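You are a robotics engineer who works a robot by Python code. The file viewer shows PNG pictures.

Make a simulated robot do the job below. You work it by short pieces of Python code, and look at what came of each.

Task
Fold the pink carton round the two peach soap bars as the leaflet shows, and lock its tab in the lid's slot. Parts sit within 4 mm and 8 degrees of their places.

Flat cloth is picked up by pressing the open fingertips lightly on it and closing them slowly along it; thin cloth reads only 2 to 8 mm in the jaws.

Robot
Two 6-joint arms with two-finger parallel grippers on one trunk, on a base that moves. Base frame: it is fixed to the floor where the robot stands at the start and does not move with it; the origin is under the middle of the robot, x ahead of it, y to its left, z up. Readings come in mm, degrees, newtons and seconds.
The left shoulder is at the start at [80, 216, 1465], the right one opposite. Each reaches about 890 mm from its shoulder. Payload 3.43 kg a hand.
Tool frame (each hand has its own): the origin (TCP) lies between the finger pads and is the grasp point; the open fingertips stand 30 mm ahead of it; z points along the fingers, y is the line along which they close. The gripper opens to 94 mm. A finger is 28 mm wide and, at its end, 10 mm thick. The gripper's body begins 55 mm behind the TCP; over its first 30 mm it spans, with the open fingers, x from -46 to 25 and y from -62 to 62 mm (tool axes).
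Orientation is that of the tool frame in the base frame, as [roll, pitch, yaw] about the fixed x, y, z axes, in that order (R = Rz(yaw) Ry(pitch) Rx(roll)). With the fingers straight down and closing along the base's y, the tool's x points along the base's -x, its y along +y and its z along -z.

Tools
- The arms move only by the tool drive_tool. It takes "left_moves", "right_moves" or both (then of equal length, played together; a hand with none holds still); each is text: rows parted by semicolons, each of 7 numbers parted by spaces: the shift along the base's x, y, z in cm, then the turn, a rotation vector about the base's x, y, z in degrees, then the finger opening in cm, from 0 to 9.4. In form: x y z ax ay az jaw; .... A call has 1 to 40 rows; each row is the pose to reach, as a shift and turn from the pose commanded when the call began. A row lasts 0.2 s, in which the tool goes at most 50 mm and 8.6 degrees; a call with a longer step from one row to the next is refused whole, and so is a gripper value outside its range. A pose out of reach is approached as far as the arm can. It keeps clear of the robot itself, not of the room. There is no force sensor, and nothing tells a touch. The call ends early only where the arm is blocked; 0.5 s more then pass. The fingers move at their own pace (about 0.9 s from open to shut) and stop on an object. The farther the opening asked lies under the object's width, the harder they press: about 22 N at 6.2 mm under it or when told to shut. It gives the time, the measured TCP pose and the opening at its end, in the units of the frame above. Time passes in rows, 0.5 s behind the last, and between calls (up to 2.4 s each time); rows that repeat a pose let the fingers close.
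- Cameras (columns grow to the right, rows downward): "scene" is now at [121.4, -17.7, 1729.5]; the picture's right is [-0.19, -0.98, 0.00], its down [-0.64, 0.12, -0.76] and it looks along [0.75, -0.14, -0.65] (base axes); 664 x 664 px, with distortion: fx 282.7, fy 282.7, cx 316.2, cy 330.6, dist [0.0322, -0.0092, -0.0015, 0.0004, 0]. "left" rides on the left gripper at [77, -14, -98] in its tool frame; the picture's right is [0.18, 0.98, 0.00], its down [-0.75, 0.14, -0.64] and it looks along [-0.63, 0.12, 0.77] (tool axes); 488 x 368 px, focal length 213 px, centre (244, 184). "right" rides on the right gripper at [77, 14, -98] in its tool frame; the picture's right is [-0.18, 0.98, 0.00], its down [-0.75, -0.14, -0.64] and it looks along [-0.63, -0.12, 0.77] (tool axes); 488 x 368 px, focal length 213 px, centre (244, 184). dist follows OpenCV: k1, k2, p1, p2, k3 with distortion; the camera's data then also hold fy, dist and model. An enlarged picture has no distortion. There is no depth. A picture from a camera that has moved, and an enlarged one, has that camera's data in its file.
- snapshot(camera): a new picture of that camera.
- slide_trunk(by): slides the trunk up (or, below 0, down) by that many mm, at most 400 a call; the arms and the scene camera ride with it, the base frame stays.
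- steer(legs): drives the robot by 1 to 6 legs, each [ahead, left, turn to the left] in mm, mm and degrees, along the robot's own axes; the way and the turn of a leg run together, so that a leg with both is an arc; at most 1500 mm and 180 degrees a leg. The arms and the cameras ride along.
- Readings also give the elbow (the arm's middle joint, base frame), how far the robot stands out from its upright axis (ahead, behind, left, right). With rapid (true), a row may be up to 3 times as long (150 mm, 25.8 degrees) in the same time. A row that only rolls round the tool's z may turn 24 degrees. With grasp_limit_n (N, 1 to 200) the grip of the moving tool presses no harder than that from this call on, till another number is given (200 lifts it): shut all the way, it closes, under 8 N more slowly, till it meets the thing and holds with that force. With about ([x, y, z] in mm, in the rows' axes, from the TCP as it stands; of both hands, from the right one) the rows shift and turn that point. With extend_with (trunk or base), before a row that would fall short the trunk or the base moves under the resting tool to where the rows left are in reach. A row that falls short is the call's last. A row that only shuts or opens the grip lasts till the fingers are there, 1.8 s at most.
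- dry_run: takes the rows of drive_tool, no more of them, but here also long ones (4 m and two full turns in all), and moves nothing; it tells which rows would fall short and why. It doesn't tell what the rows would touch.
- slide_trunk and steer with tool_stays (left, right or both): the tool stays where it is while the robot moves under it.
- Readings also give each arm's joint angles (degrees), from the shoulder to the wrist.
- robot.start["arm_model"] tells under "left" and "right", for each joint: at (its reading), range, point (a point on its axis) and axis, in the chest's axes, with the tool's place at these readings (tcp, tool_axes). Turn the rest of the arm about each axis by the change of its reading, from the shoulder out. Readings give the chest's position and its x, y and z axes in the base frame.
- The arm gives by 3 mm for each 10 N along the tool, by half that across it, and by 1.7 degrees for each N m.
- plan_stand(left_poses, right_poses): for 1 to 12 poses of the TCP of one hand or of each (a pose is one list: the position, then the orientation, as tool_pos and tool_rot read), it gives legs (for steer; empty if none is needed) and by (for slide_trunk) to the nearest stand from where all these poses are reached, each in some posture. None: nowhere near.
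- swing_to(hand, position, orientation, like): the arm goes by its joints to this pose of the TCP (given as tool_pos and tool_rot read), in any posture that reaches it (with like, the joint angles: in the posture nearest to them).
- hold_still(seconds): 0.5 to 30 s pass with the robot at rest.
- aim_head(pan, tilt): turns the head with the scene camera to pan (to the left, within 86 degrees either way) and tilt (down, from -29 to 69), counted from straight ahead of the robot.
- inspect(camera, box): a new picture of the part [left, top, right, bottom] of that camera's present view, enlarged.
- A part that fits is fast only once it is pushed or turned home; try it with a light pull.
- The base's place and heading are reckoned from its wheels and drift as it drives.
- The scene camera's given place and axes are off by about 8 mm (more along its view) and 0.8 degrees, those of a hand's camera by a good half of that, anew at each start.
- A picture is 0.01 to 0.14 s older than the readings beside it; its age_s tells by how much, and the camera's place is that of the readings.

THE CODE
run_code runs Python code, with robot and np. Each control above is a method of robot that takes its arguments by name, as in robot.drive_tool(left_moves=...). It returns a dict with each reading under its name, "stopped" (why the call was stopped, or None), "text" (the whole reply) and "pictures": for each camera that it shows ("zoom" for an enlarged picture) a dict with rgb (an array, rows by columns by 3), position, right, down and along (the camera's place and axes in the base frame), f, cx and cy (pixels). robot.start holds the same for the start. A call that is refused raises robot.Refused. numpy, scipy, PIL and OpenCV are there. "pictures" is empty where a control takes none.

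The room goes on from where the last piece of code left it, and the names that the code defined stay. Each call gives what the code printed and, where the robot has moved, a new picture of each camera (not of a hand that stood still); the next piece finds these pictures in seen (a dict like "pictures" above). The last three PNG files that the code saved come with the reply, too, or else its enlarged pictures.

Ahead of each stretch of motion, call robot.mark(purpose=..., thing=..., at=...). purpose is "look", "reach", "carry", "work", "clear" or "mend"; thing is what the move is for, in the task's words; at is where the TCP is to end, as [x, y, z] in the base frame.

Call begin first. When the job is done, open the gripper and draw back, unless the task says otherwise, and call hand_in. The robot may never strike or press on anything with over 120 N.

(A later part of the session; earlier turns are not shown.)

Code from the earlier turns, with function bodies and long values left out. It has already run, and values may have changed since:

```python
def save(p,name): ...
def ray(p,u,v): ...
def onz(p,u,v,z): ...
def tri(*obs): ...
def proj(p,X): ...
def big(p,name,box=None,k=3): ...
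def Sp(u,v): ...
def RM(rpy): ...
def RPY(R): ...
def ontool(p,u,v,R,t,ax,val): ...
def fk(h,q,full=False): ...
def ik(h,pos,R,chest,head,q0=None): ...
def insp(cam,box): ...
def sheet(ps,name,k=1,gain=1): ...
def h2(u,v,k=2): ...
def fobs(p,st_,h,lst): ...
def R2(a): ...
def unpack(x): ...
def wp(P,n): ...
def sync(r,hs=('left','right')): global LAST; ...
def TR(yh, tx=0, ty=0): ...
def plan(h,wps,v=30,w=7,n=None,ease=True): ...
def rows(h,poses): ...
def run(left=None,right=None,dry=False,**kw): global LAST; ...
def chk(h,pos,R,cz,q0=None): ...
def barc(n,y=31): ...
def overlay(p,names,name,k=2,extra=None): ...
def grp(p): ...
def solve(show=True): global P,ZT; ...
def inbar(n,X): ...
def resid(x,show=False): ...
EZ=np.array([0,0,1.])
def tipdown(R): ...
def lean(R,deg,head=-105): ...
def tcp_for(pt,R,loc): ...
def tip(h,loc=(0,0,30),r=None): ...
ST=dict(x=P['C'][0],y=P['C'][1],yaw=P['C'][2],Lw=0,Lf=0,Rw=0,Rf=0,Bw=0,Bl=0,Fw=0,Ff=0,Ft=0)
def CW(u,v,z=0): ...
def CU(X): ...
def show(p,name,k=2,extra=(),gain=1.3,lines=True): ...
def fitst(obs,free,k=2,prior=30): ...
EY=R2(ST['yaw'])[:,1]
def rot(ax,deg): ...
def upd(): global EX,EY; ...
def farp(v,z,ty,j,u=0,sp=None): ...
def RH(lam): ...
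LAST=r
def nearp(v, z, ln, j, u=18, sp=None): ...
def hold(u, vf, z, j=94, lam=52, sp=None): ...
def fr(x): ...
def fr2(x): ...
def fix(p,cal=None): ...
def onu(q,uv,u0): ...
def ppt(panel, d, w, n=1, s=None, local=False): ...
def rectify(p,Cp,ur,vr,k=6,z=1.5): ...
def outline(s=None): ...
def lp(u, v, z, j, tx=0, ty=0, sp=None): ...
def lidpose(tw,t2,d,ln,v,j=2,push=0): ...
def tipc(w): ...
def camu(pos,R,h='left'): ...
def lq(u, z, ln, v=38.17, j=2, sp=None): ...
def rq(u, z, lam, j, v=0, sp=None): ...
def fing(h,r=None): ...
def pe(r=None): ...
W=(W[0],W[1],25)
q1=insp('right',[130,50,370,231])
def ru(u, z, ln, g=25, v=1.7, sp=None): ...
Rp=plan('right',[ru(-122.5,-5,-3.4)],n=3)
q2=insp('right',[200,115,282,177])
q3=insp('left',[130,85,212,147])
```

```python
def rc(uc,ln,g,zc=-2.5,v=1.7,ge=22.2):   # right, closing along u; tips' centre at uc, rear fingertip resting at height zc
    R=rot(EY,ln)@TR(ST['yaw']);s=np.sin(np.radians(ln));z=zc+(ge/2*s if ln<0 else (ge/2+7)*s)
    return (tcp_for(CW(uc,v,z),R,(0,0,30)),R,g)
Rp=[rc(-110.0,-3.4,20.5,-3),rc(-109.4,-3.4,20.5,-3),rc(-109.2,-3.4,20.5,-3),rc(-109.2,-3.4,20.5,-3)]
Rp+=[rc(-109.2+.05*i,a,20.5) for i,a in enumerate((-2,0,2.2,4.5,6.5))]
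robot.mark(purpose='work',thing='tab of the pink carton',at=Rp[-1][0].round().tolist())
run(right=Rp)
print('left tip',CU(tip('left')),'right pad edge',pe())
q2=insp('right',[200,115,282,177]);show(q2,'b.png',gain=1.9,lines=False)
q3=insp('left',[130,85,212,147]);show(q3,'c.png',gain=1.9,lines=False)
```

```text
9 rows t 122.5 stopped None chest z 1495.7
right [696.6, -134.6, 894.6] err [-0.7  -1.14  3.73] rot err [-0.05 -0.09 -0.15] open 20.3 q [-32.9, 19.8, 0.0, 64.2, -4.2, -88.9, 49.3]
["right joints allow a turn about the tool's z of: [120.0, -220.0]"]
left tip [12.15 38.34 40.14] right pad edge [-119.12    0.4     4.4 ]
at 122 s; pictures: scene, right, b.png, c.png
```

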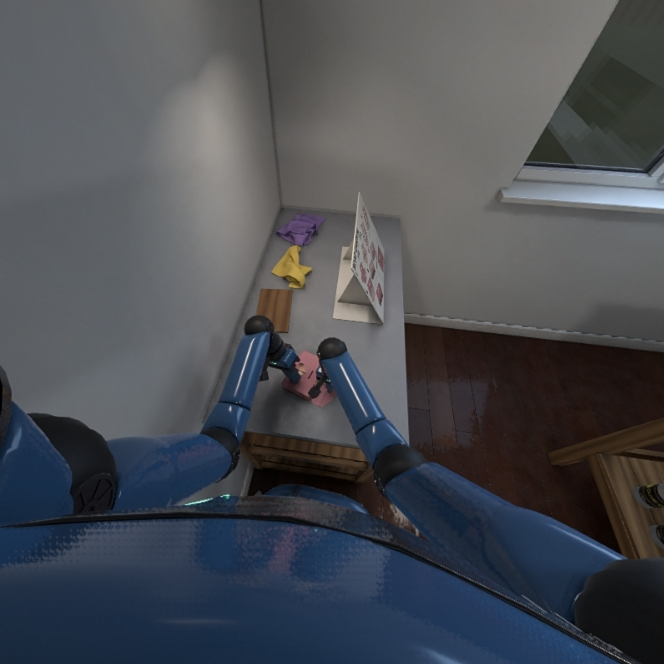

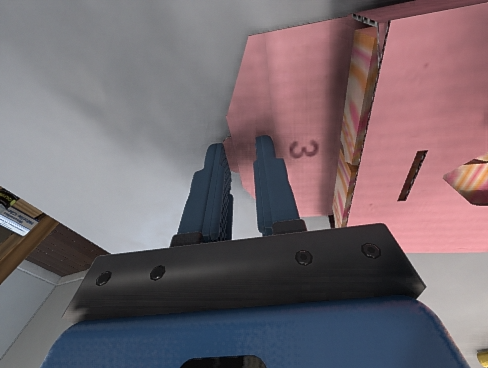

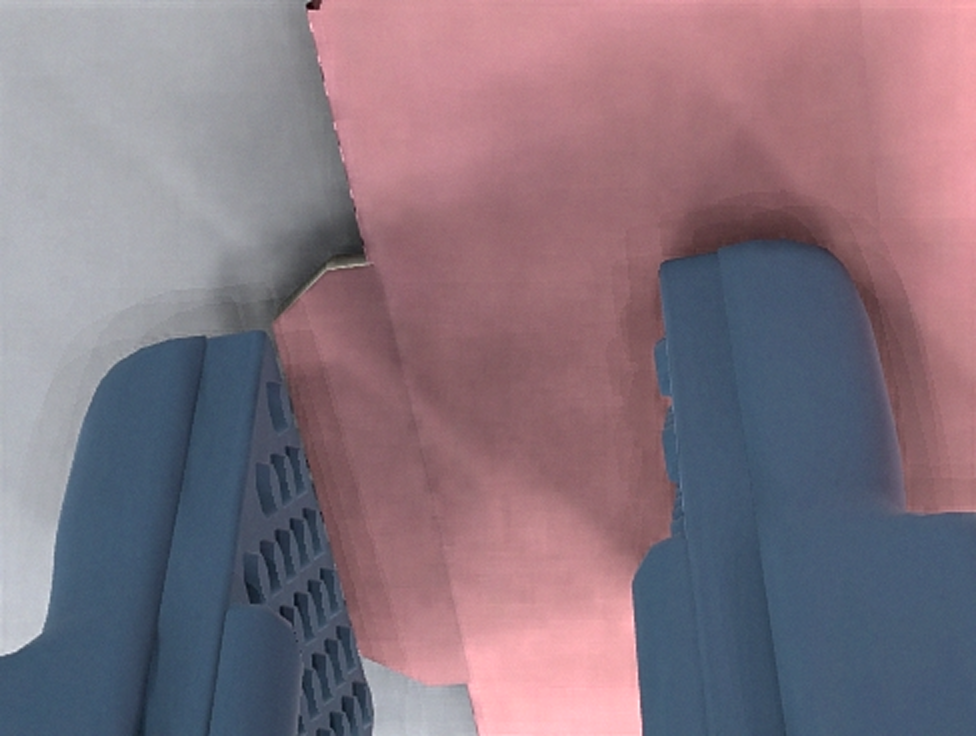

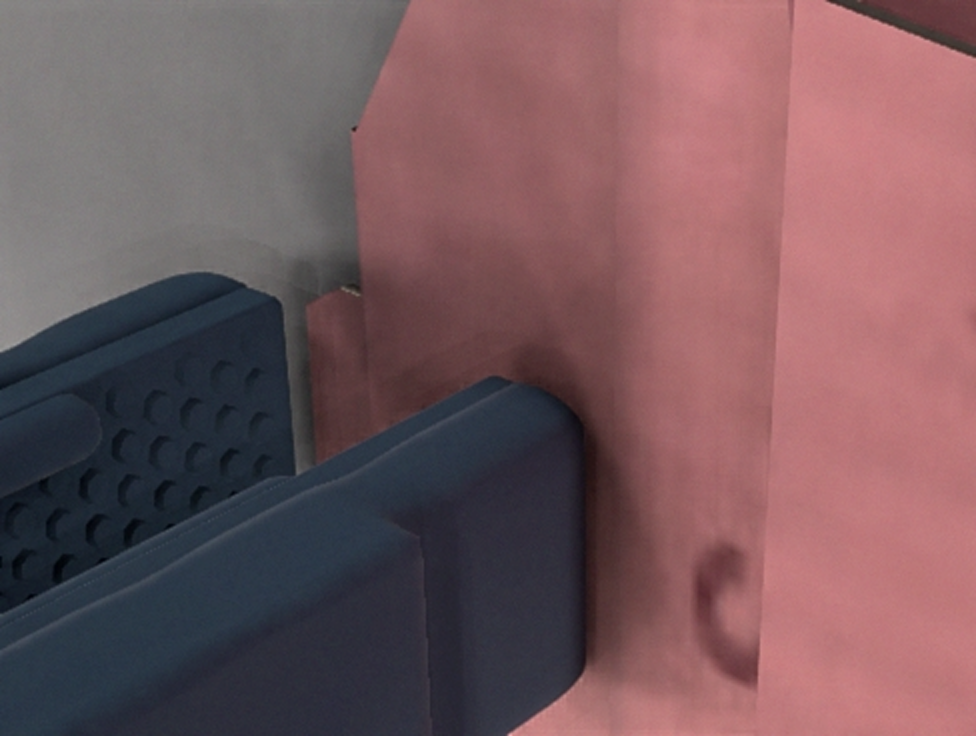

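```python
Rp=plan('right',[ru(-121,6,3,25,v=12),ru(-117.5,4,-2.9,30,v=31),ru(-116,-3.2,-2.9,30,v=33,sp=5)],v=14,w=4)
Rp+=[ru(-113.6,-3.2,-2.9,30,v=33)]
robot.mark(purpose='mend',thing='front flap of the pink carton',at=Rp[-1][0].round().tolist())
run(right=Rp)
print('left tip',CU(tip('left')),'right pad edge',pe())
q2=insp('right',[195,125,285,193]);show(q2,'b.png',gain=1.9,lines=False,extra=[])
q3=insp('left',[130,70,212,132]);show(q3,'c.png',gain=1.9,lines=False)
```

```text
6 rows t 124.0 stopped None chest z 1495.8
right [715.4, -108.2, 891.3] err [-1.18  0.06  2.28] rot err [0.05 0.09 0.25] open 30.0 q [-33.6, 12.0, 0.0, 75.0, 1.8, -84.8, 49.3]
["right joints allow a turn about the tool's z of: [120.0, -220.0]"]
left tip [11.92 38.29 40.24] right pad edge [-115.03   32.44   -0.91]
at 124 s; pictures: scene, right, b.png, c.png
```

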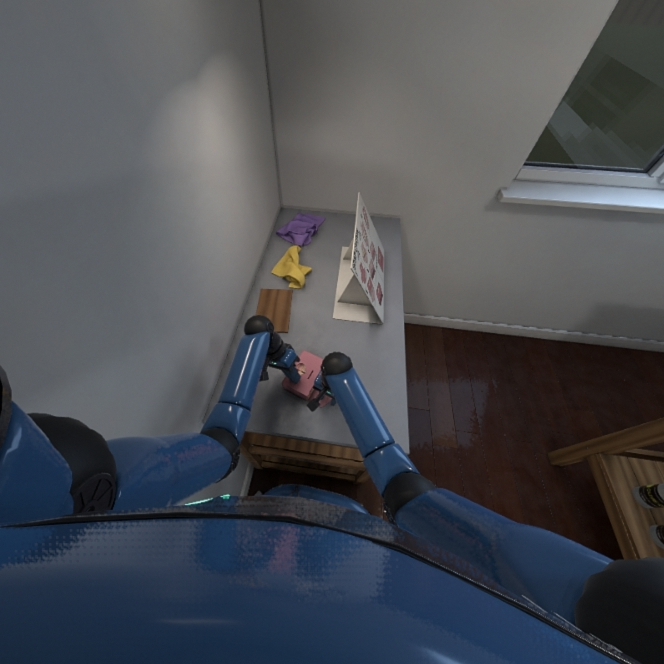

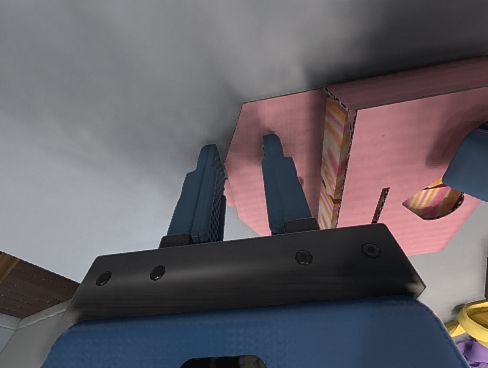

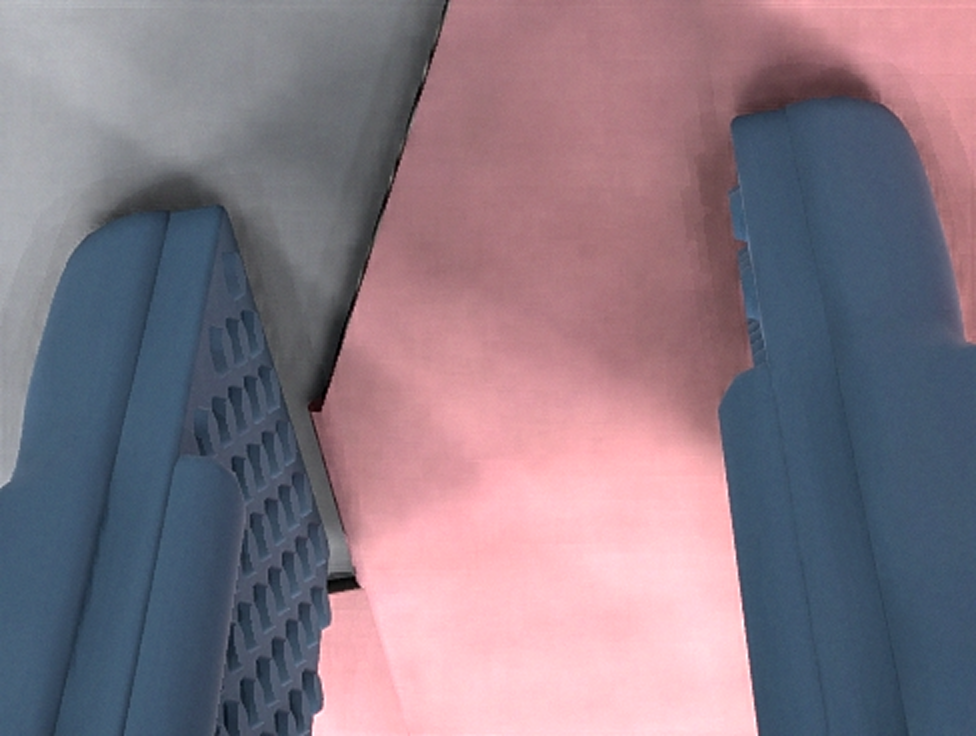

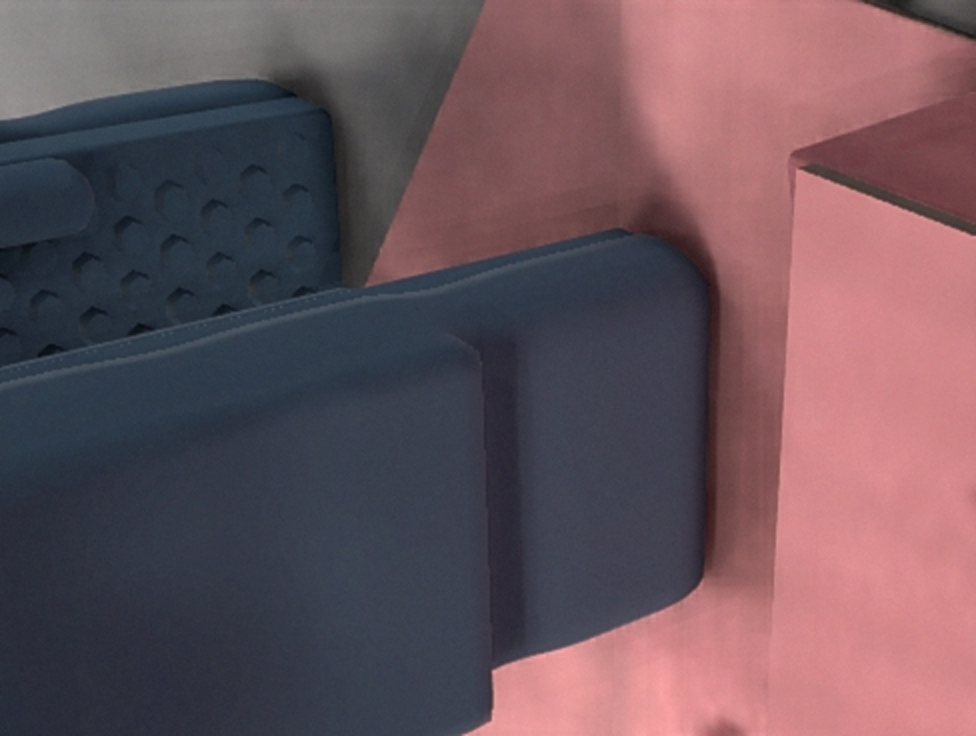

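```python
run(right=[ru(-111.7,-3.2,-2.9,30,v=33)])
print('left tip',CU(tip('left')),'right pad edge',pe())
q2=insp('right',[195,125,285,193]);show(q2,'b.png',gain=1.9,lines=False,extra=[])
q3=insp('left',[130,70,212,132]);show(q3,'c.png',gain=1.9,lines=False)
```

```text
1 rows t 124.5 stopped None chest z 1495.7
right [716.0, -108.7, 892.2] err [-2.26  0.46  3.18] rot err [0.05 0.09 0.25] open 29.9 q [-33.8, 12.2, 0.0, 74.7, 1.8, -84.8, 49.4]
["right joints allow a turn about the tool's z of: [120.0, -220.0]"]
left tip [11.92 38.29 40.24] right pad edge [-114.21   32.28   -0.01]
at 125 s; pictures: scene, b.png, c.png
```

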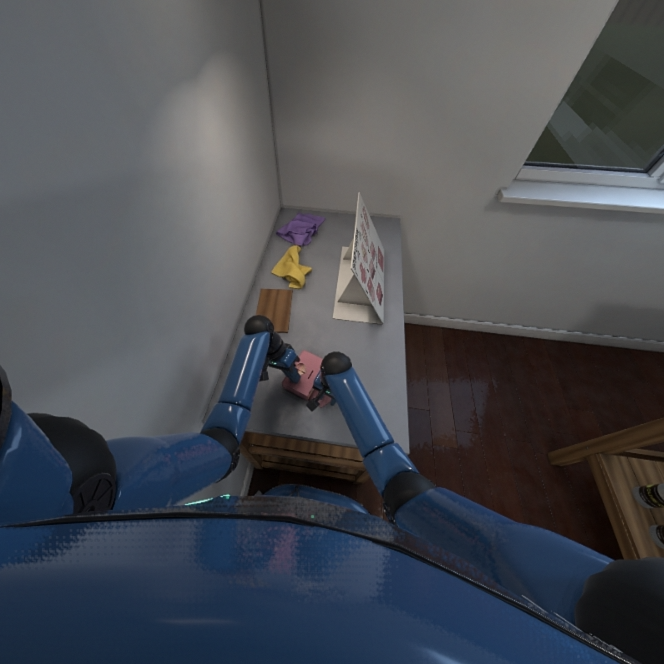

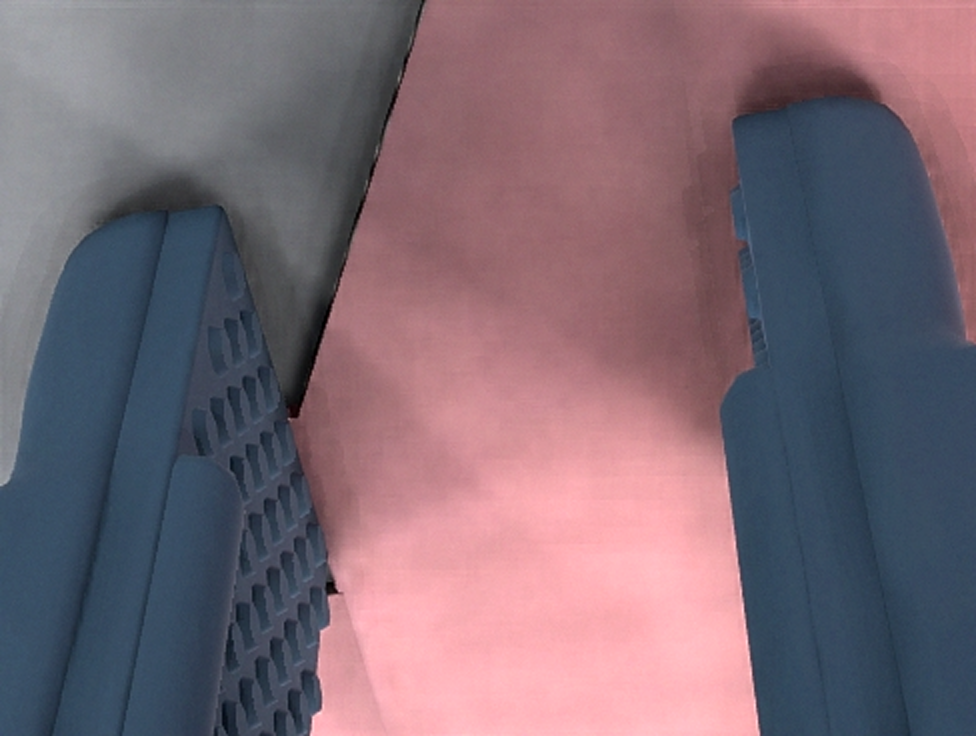

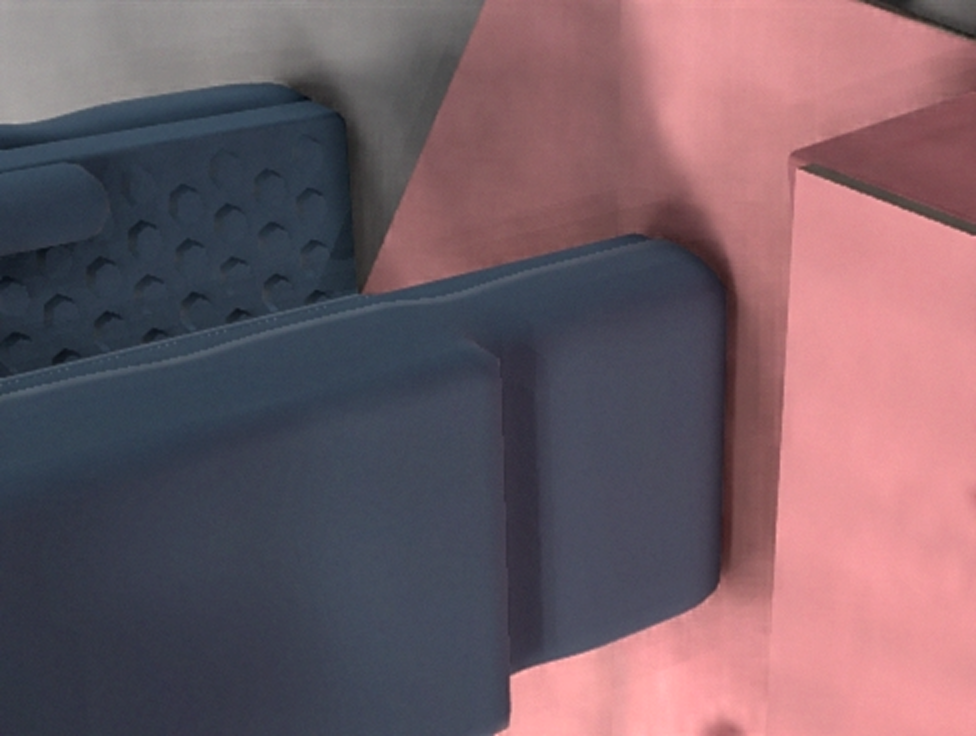

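```python
Rp=[ru(-111.7+du,-3.2+dz,ln,30,v=33) for du,dz,ln in ((.9,.6,-2.9),(1.2,2.4,-4),(1.4,4.6,-8),(1.8,7.6,-12.5),(2.6,12.5,-17))]
robot.mark(purpose='work',thing='front wall of the pink carton',at=Rp[-1][0].round().tolist())
run(right=Rp)
print('left tip',CU(tip('left')),'right pad edge',pe())
q2=insp('right',[195,125,285,193]);show(q2,'b.png',gain=1.9,lines=False,extra=[])
q3=insp('left',[110,55,230,145]);show(q3,'c.png',gain=1.9)
```

```text
5 rows t 126.0 stopped None chest z 1495.7
right [712.4, -106.2, 905.6] err [-1.2   0.48  1.8 ] rot err [-0.09  0.05  0.05] open 29.9 q [-28.5, 5.2, 0.0, 84.7, 12.3, -78.1, 43.1]
["right joints allow a turn about the tool's z of: [130.0, -210.0]"]
left tip [12.28 38.3  40.14] right pad edge [-110.62   32.79   11.02]
at 126 s; pictures: scene, right, b.png, c.png
```

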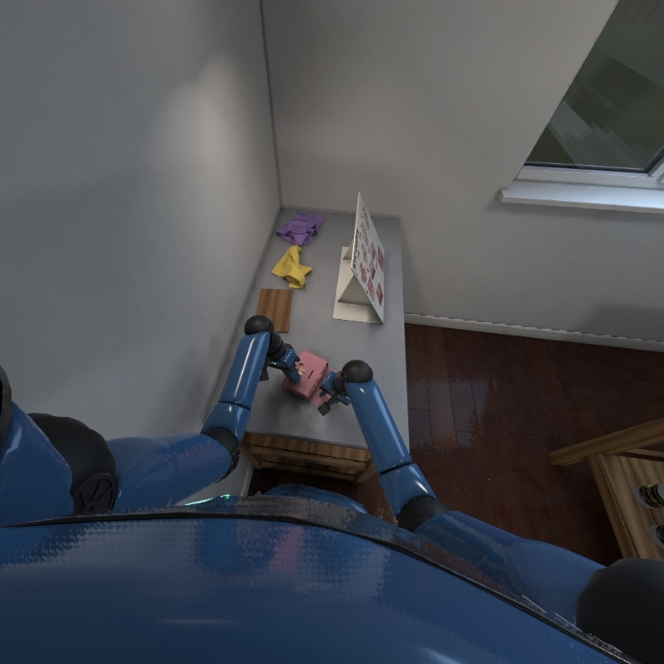

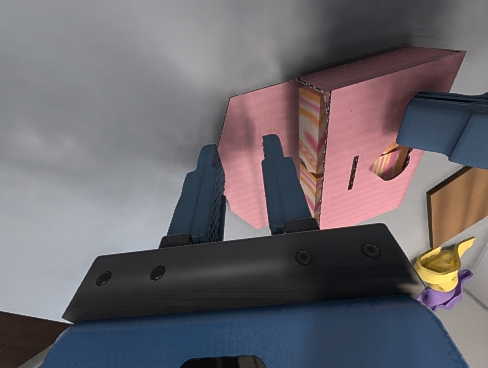

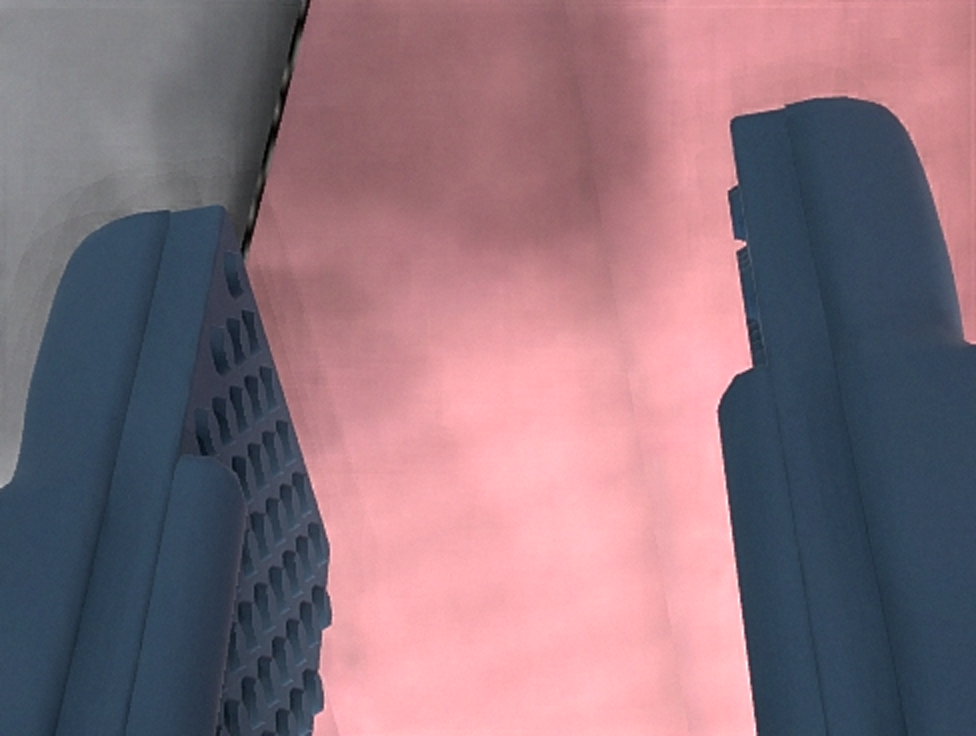

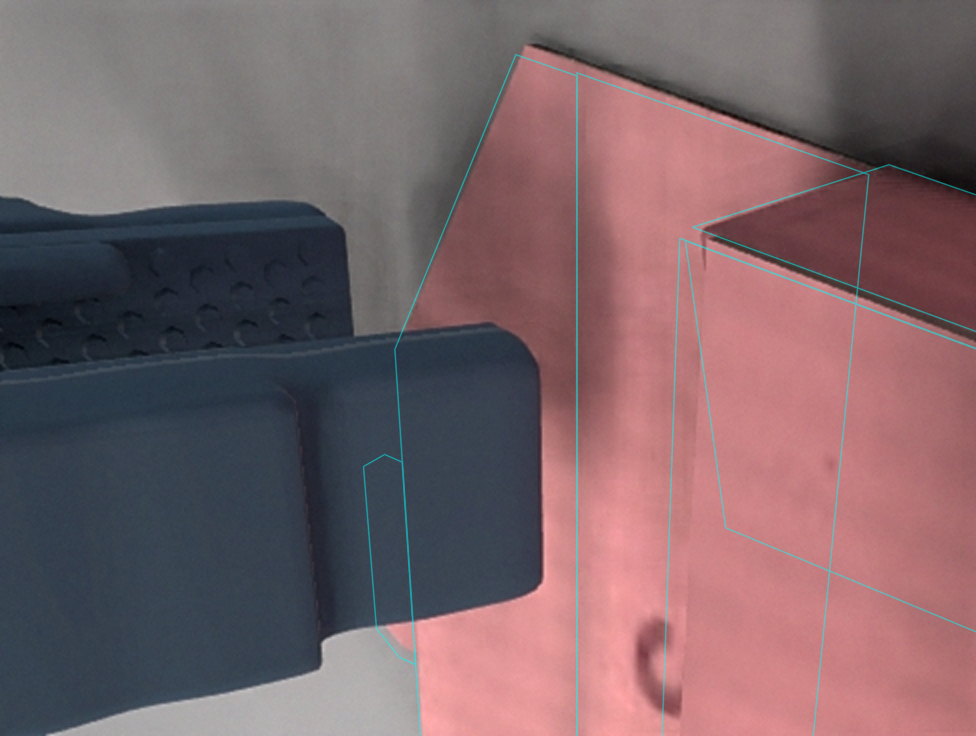

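```python
q3b=insp('left',[130,70,212,132]);show(q3b,'c.png',gain=1.9,lines=False)
q4=insp('right',[215,70,335,160]);show(q4,'a.png',gain=1.7,lines=False)
q5=insp('scene',[304,384,340,420]);show(q5,'b.png',gain=1.7,lines=True)
import inspect as _i
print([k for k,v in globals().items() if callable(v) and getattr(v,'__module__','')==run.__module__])
```

```text
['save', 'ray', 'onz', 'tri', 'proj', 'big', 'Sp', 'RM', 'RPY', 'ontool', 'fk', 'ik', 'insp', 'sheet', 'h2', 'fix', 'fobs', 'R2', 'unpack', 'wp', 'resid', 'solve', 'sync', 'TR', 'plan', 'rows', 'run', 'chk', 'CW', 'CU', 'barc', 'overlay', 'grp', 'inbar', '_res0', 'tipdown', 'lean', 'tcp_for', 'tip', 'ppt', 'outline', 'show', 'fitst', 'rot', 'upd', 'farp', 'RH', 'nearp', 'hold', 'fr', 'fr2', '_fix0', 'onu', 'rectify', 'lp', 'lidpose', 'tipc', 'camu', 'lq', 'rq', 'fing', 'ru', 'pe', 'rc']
at 126 s; pictures: c.png, a.png, b.png
```

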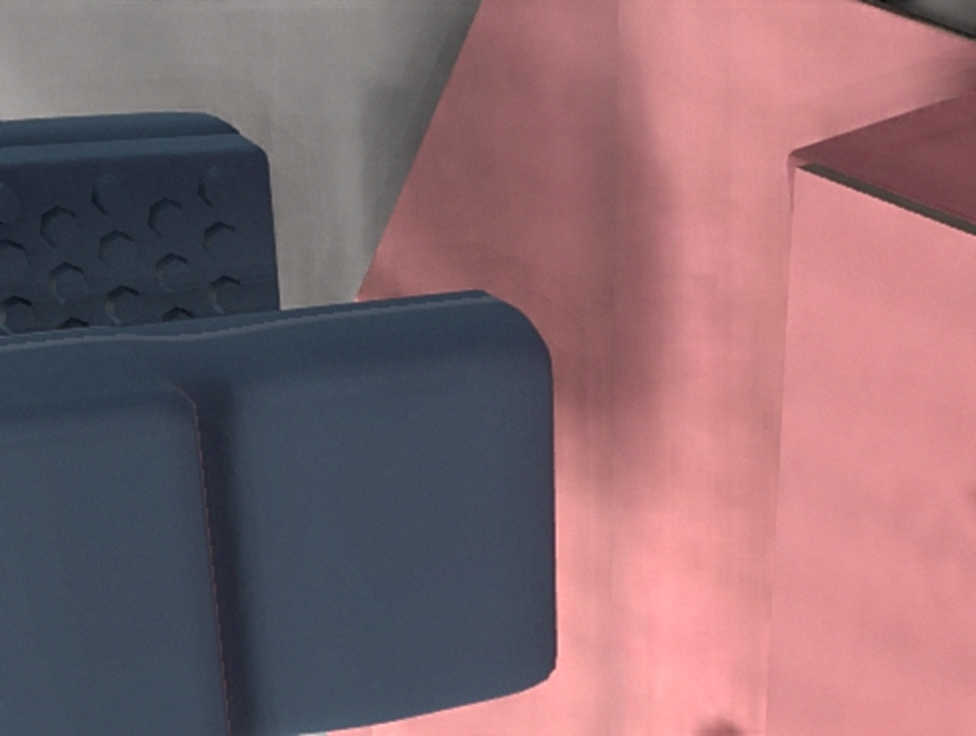

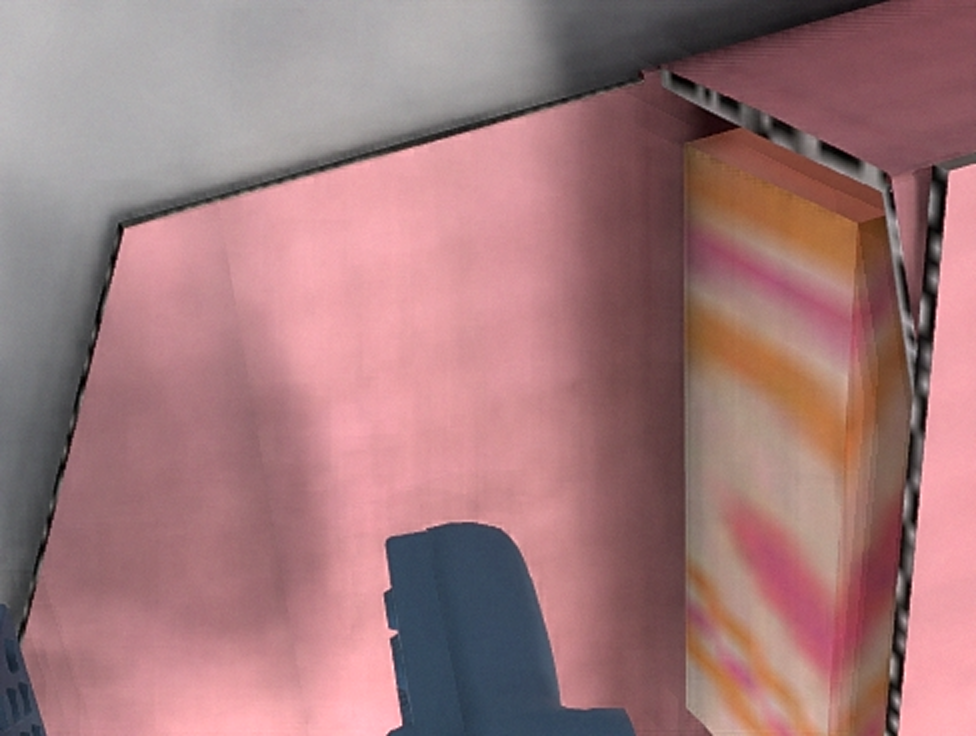

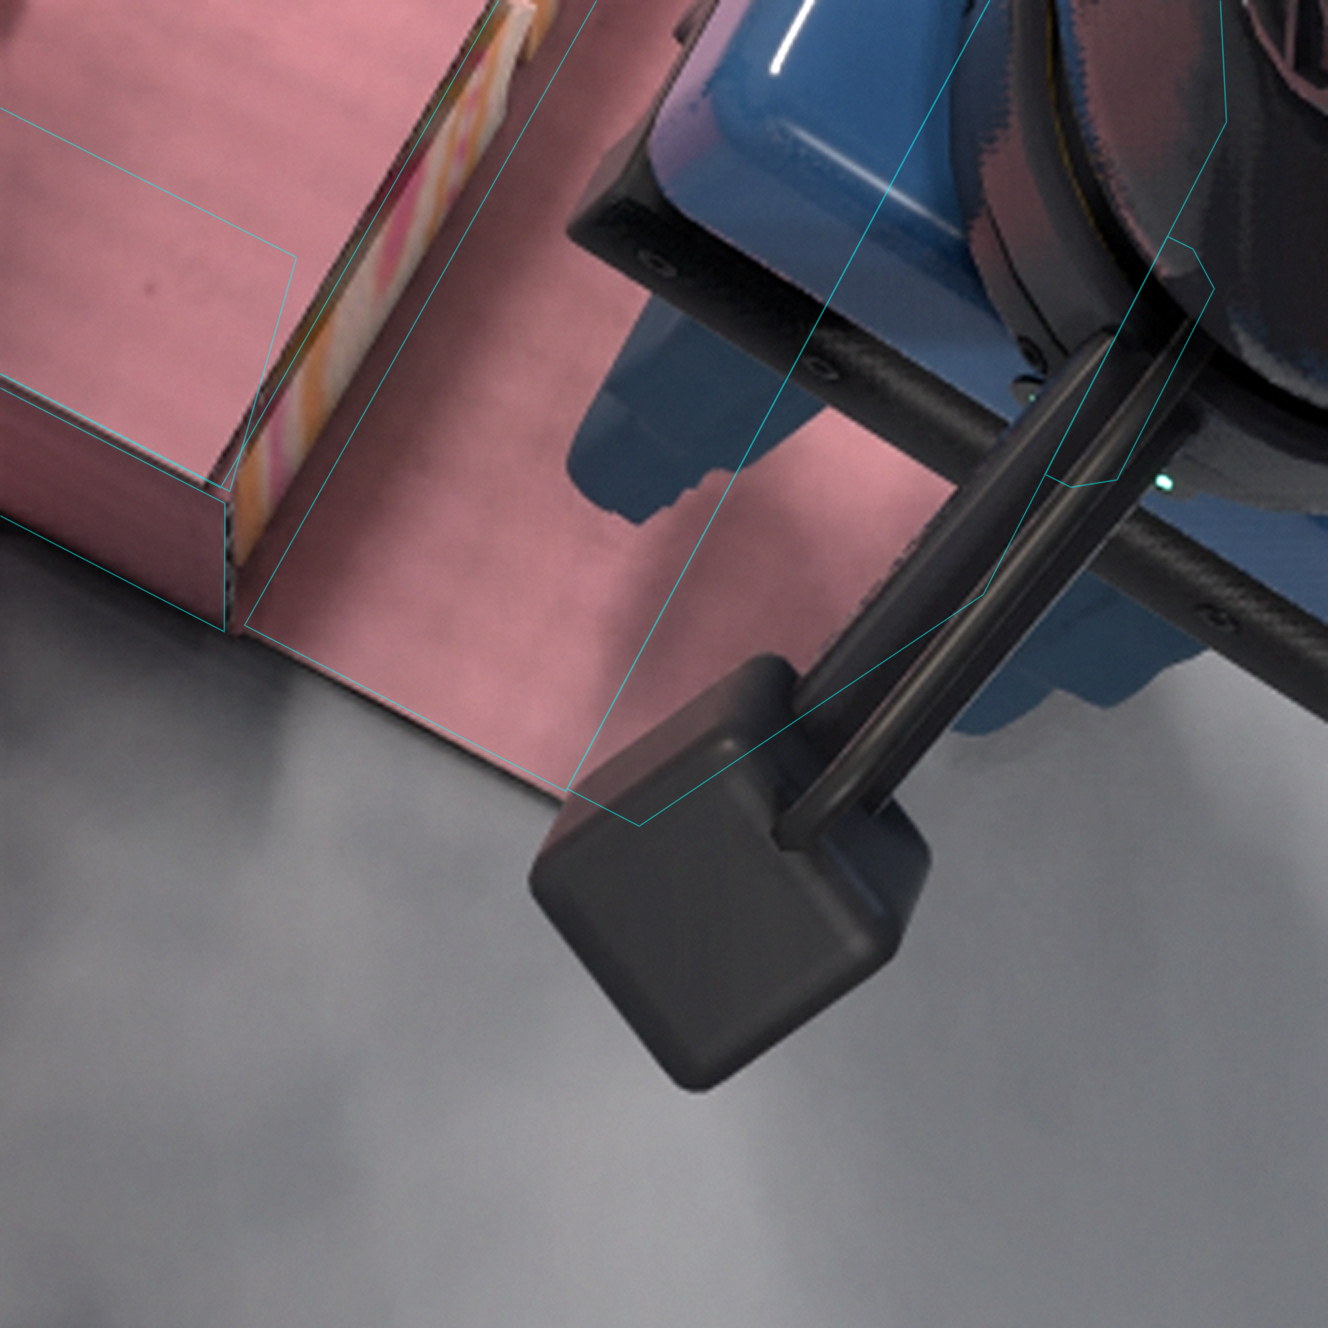

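```python
def rv(u,z,ln,j,v=1.8,sp=None):   # right, closing along v; commanded midpoint of the rear (+u) tip corners; ln>0 leans toward +u
    R=RH(-ln);w=(tcp_for(CW(u,v,z),R,(-14,0,30)),R,j);return w+((sp,) if sp else ())
def ce(r=None): return CU(tip('right',(-14,0,30),r))
Rp=plan('right',[rv(-117.5,3,1.5,38)],w=8)
n=len(Rp);Rp=[(p+EZ*7*np.sin(np.pi*(i+1)/n),R,j) for i,(p,R,j) in enumerate(Rp)]
print([round(min(CU(p+R@np.array([a,b*(j/2+10),30]))[2] for a in (-14,14) for b in (-1,1)),1) for p,R,j in Rp])
run(right=Rp,dry=True)
robot.mark(purpose='mend',thing='tab of the pink carton',at=Rp[-1][0].round().tolist())
run(right=Rp)
print('left tip',CU(tip('left')),'right corner',ce())
q2=insp('right',[195,130,295,205]);show(q2,'b.png',gain=1.8,extra=fing('right'))
q3=insp('left',[125,75,215,143]);show(q3,'c.png',gain=1.9,extra=fing('right'))
```

```text
[np.float64(7.6), np.float64(8.5), np.float64(9.4), np.float64(10.0), np.float64(10.5), np.float64(10.7), np.float64(10.5), np.float64(10.1), np.float64(9.3), np.float64(8.2), np.float64(6.9), np.float64(4.9), np.float64(3.0)]
13 rows: every row is in reach
13 rows t 129.2 stopped None chest z 1495.7
right [674.1, -121.5, 898.4] err [-1.09  0.06  3.53] rot err [ 0.09 -0.05  0.25] open 52.3 q [-29.2, 13.8, 0.0, 73.6, -1.0, -88.5, -45.1]
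["right joints allow a turn about the tool's z of: [210.0, -120.0]"]
left tip [12.19 38.26 40.14] right corner [-118.5     1.45    6.53]
at 130 s; pictures: scene, right, b.png, c.png
```

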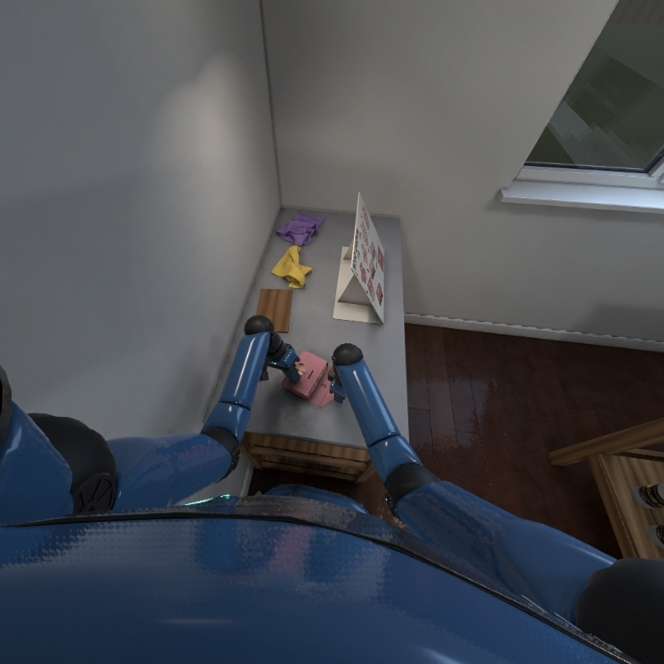

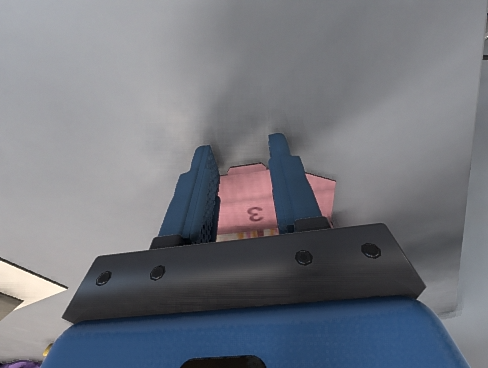

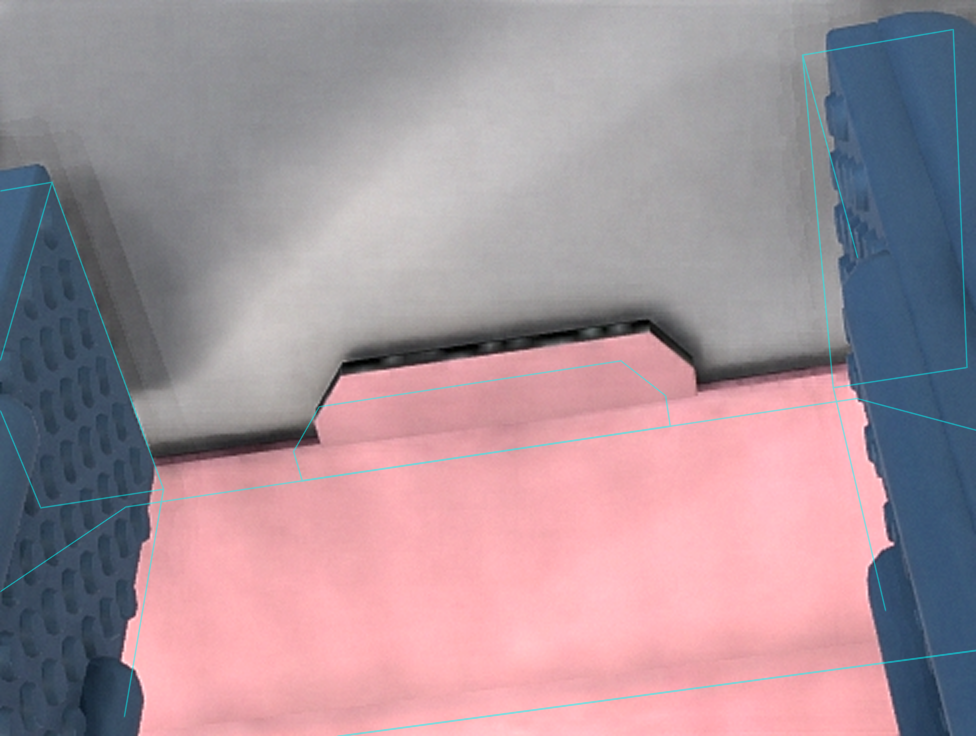

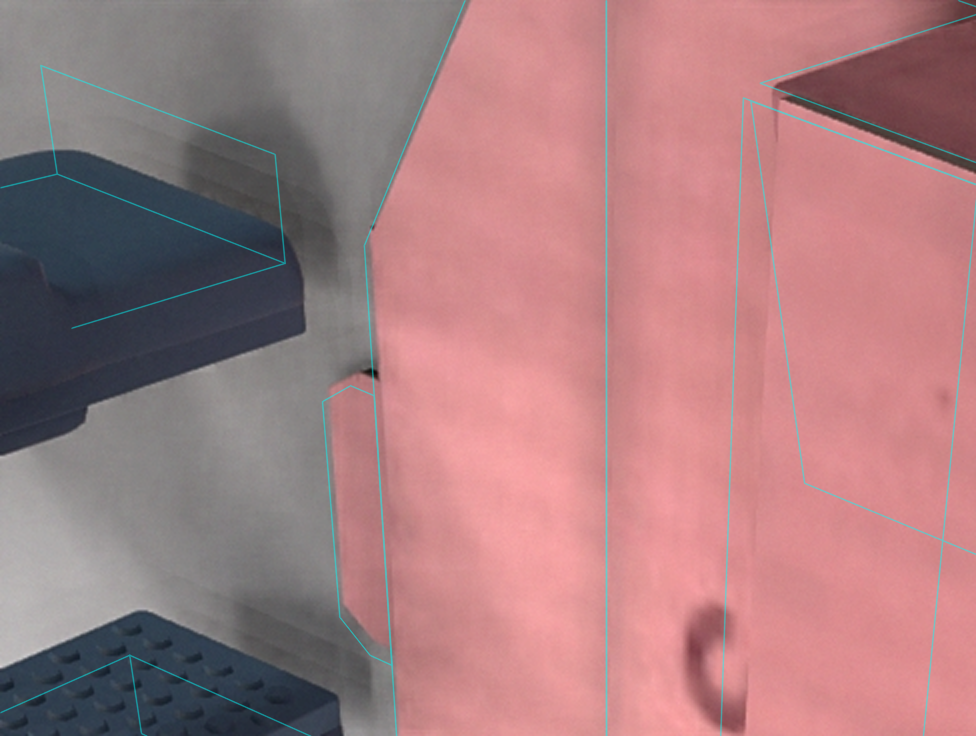

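```python
z=robot.inspect(camera='right',box=[200,140,290,208]);q2=z['pictures']['zoom'];q2['cam']='right'
print({k:z[k] for k in z if k not in('pictures','text')})
show(q2,'b.png',gain=1.6,lines=False)
```

```text
{'stopped': None, '5.41 times; it has an f, cx and cy of its own': ''}
at 130 s; pictures: b.png
```

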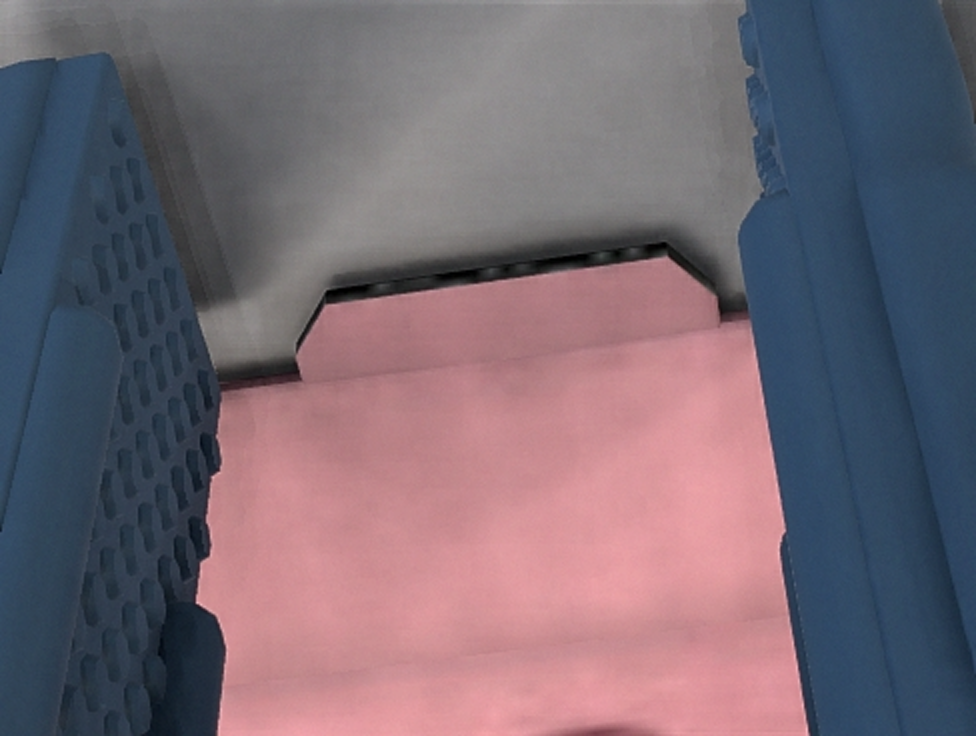

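```python
Rp=plan('right',[rv(-116,-3.5,1.5,38,v=1.5),rv(-114.4,-6,1.5,38,v=1.5)],n=3)
robot.mark(purpose='reach',thing='tab of the pink carton',at=Rp[-1][0].round().tolist())
run(right=Rp)
print('left tip',CU(tip('left')),'right corner',ce())
q2=insp('right',[205,148,287,210]);show(q2,'b.png',gain=1.8,lines=False)
q3=insp('left',[130,80,212,142]);show(q3,'c.png',gain=1.9,lines=False)
```

```text
3 rows t 130.3 stopped None chest z 1496.3
right [675.6, -123.5, 889.7] err [-2.19 -0.21  3.83] rot err [-0.    0.    0.15] open 37.3 q [-29.4, 14.5, 0.0, 71.3, -1.1, -87.0, -44.8]
["right joints allow a turn about the tool's z of: [210.0, -120.0]"]
left tip [11.88 38.29 40.32] right corner [-116.23    0.32   -2.17]
at 130 s; pictures: scene, right, b.png, c.png
```

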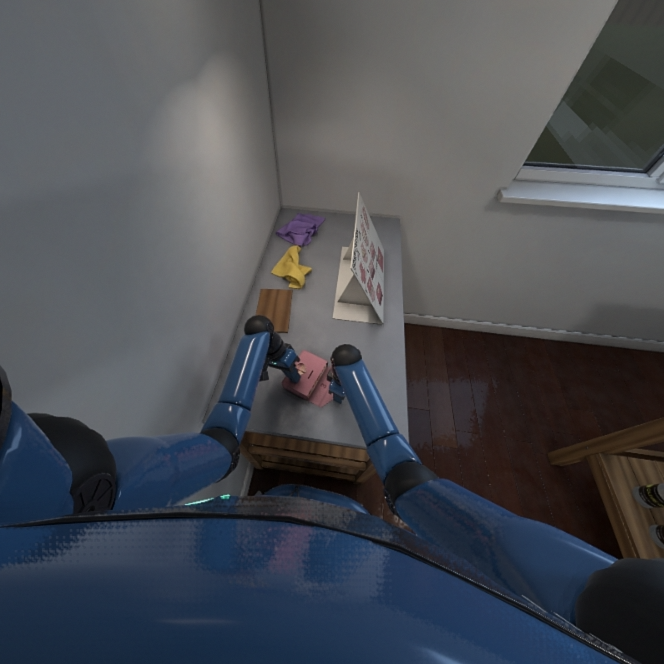

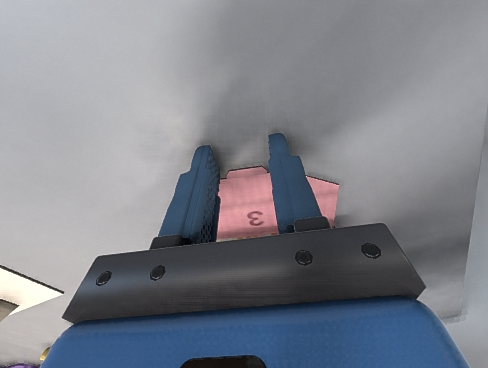

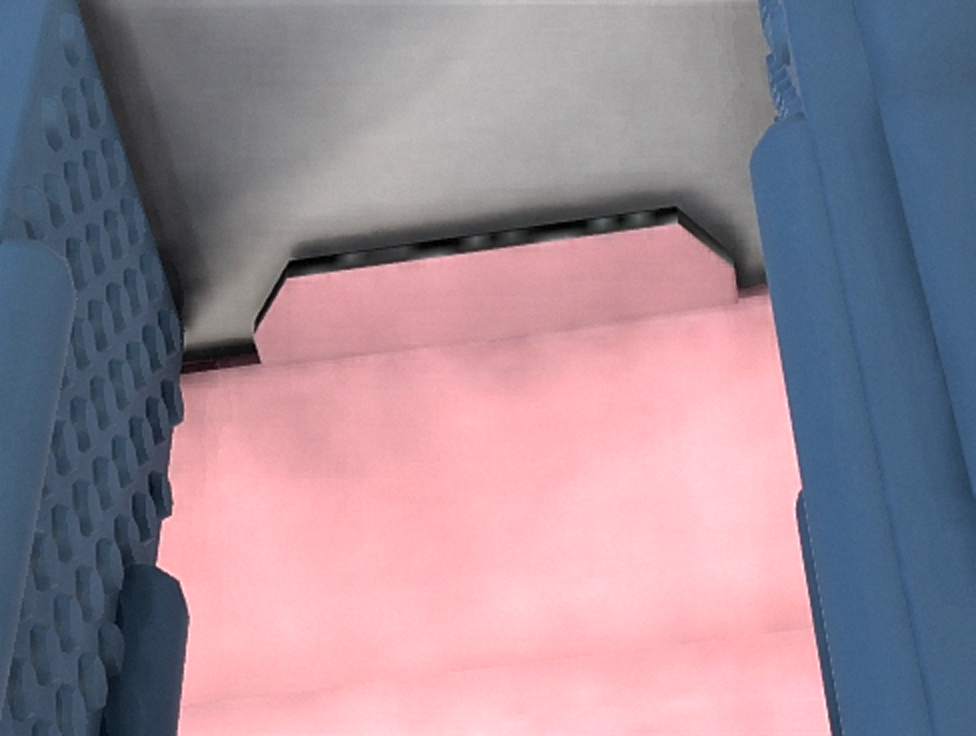

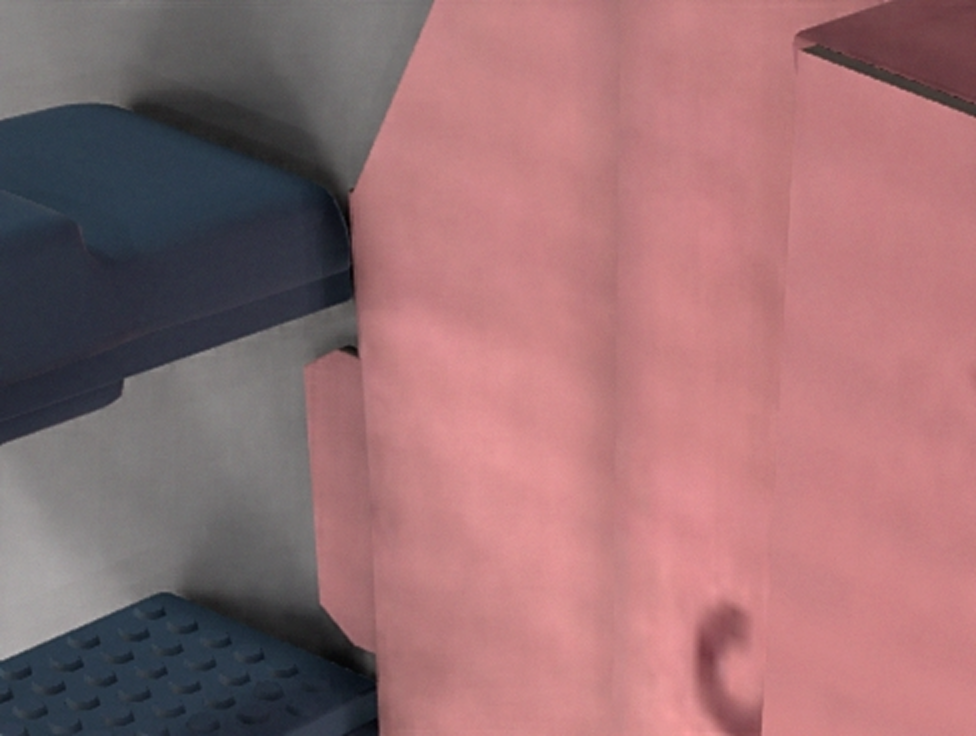

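```python
run(right=[rv(-112.9,-6.5,1.5,38,v=1.9),rv(-112.4,-8,1.5,38,v=1.9)])
print('left tip',CU(tip('left')),'right corner',ce())
q2=insp('right',[205,148,287,210]);show(q2,'b.png',gain=1.8,lines=False)
q3=insp('left',[130,80,212,142]);show(q3,'c.png',gain=1.9,lines=False)
```

```text
2 rows t 131.0 stopped None chest z 1495.3
right [676.1, -123.7, 889.7] err [-3.64  0.17  5.83] rot err [0.05 0.09 0.15] open 37.3 q [-29.6, 14.7, 0.0, 71.0, -1.2, -87.0, -44.6]
["right joints allow a turn about the tool's z of: [210.0, -120.0]"]
left tip [ 9.97 38.06 40.6 ] right corner [-115.75    0.38   -2.2 ]
at 131 s; pictures: scene, b.png, c.png
```

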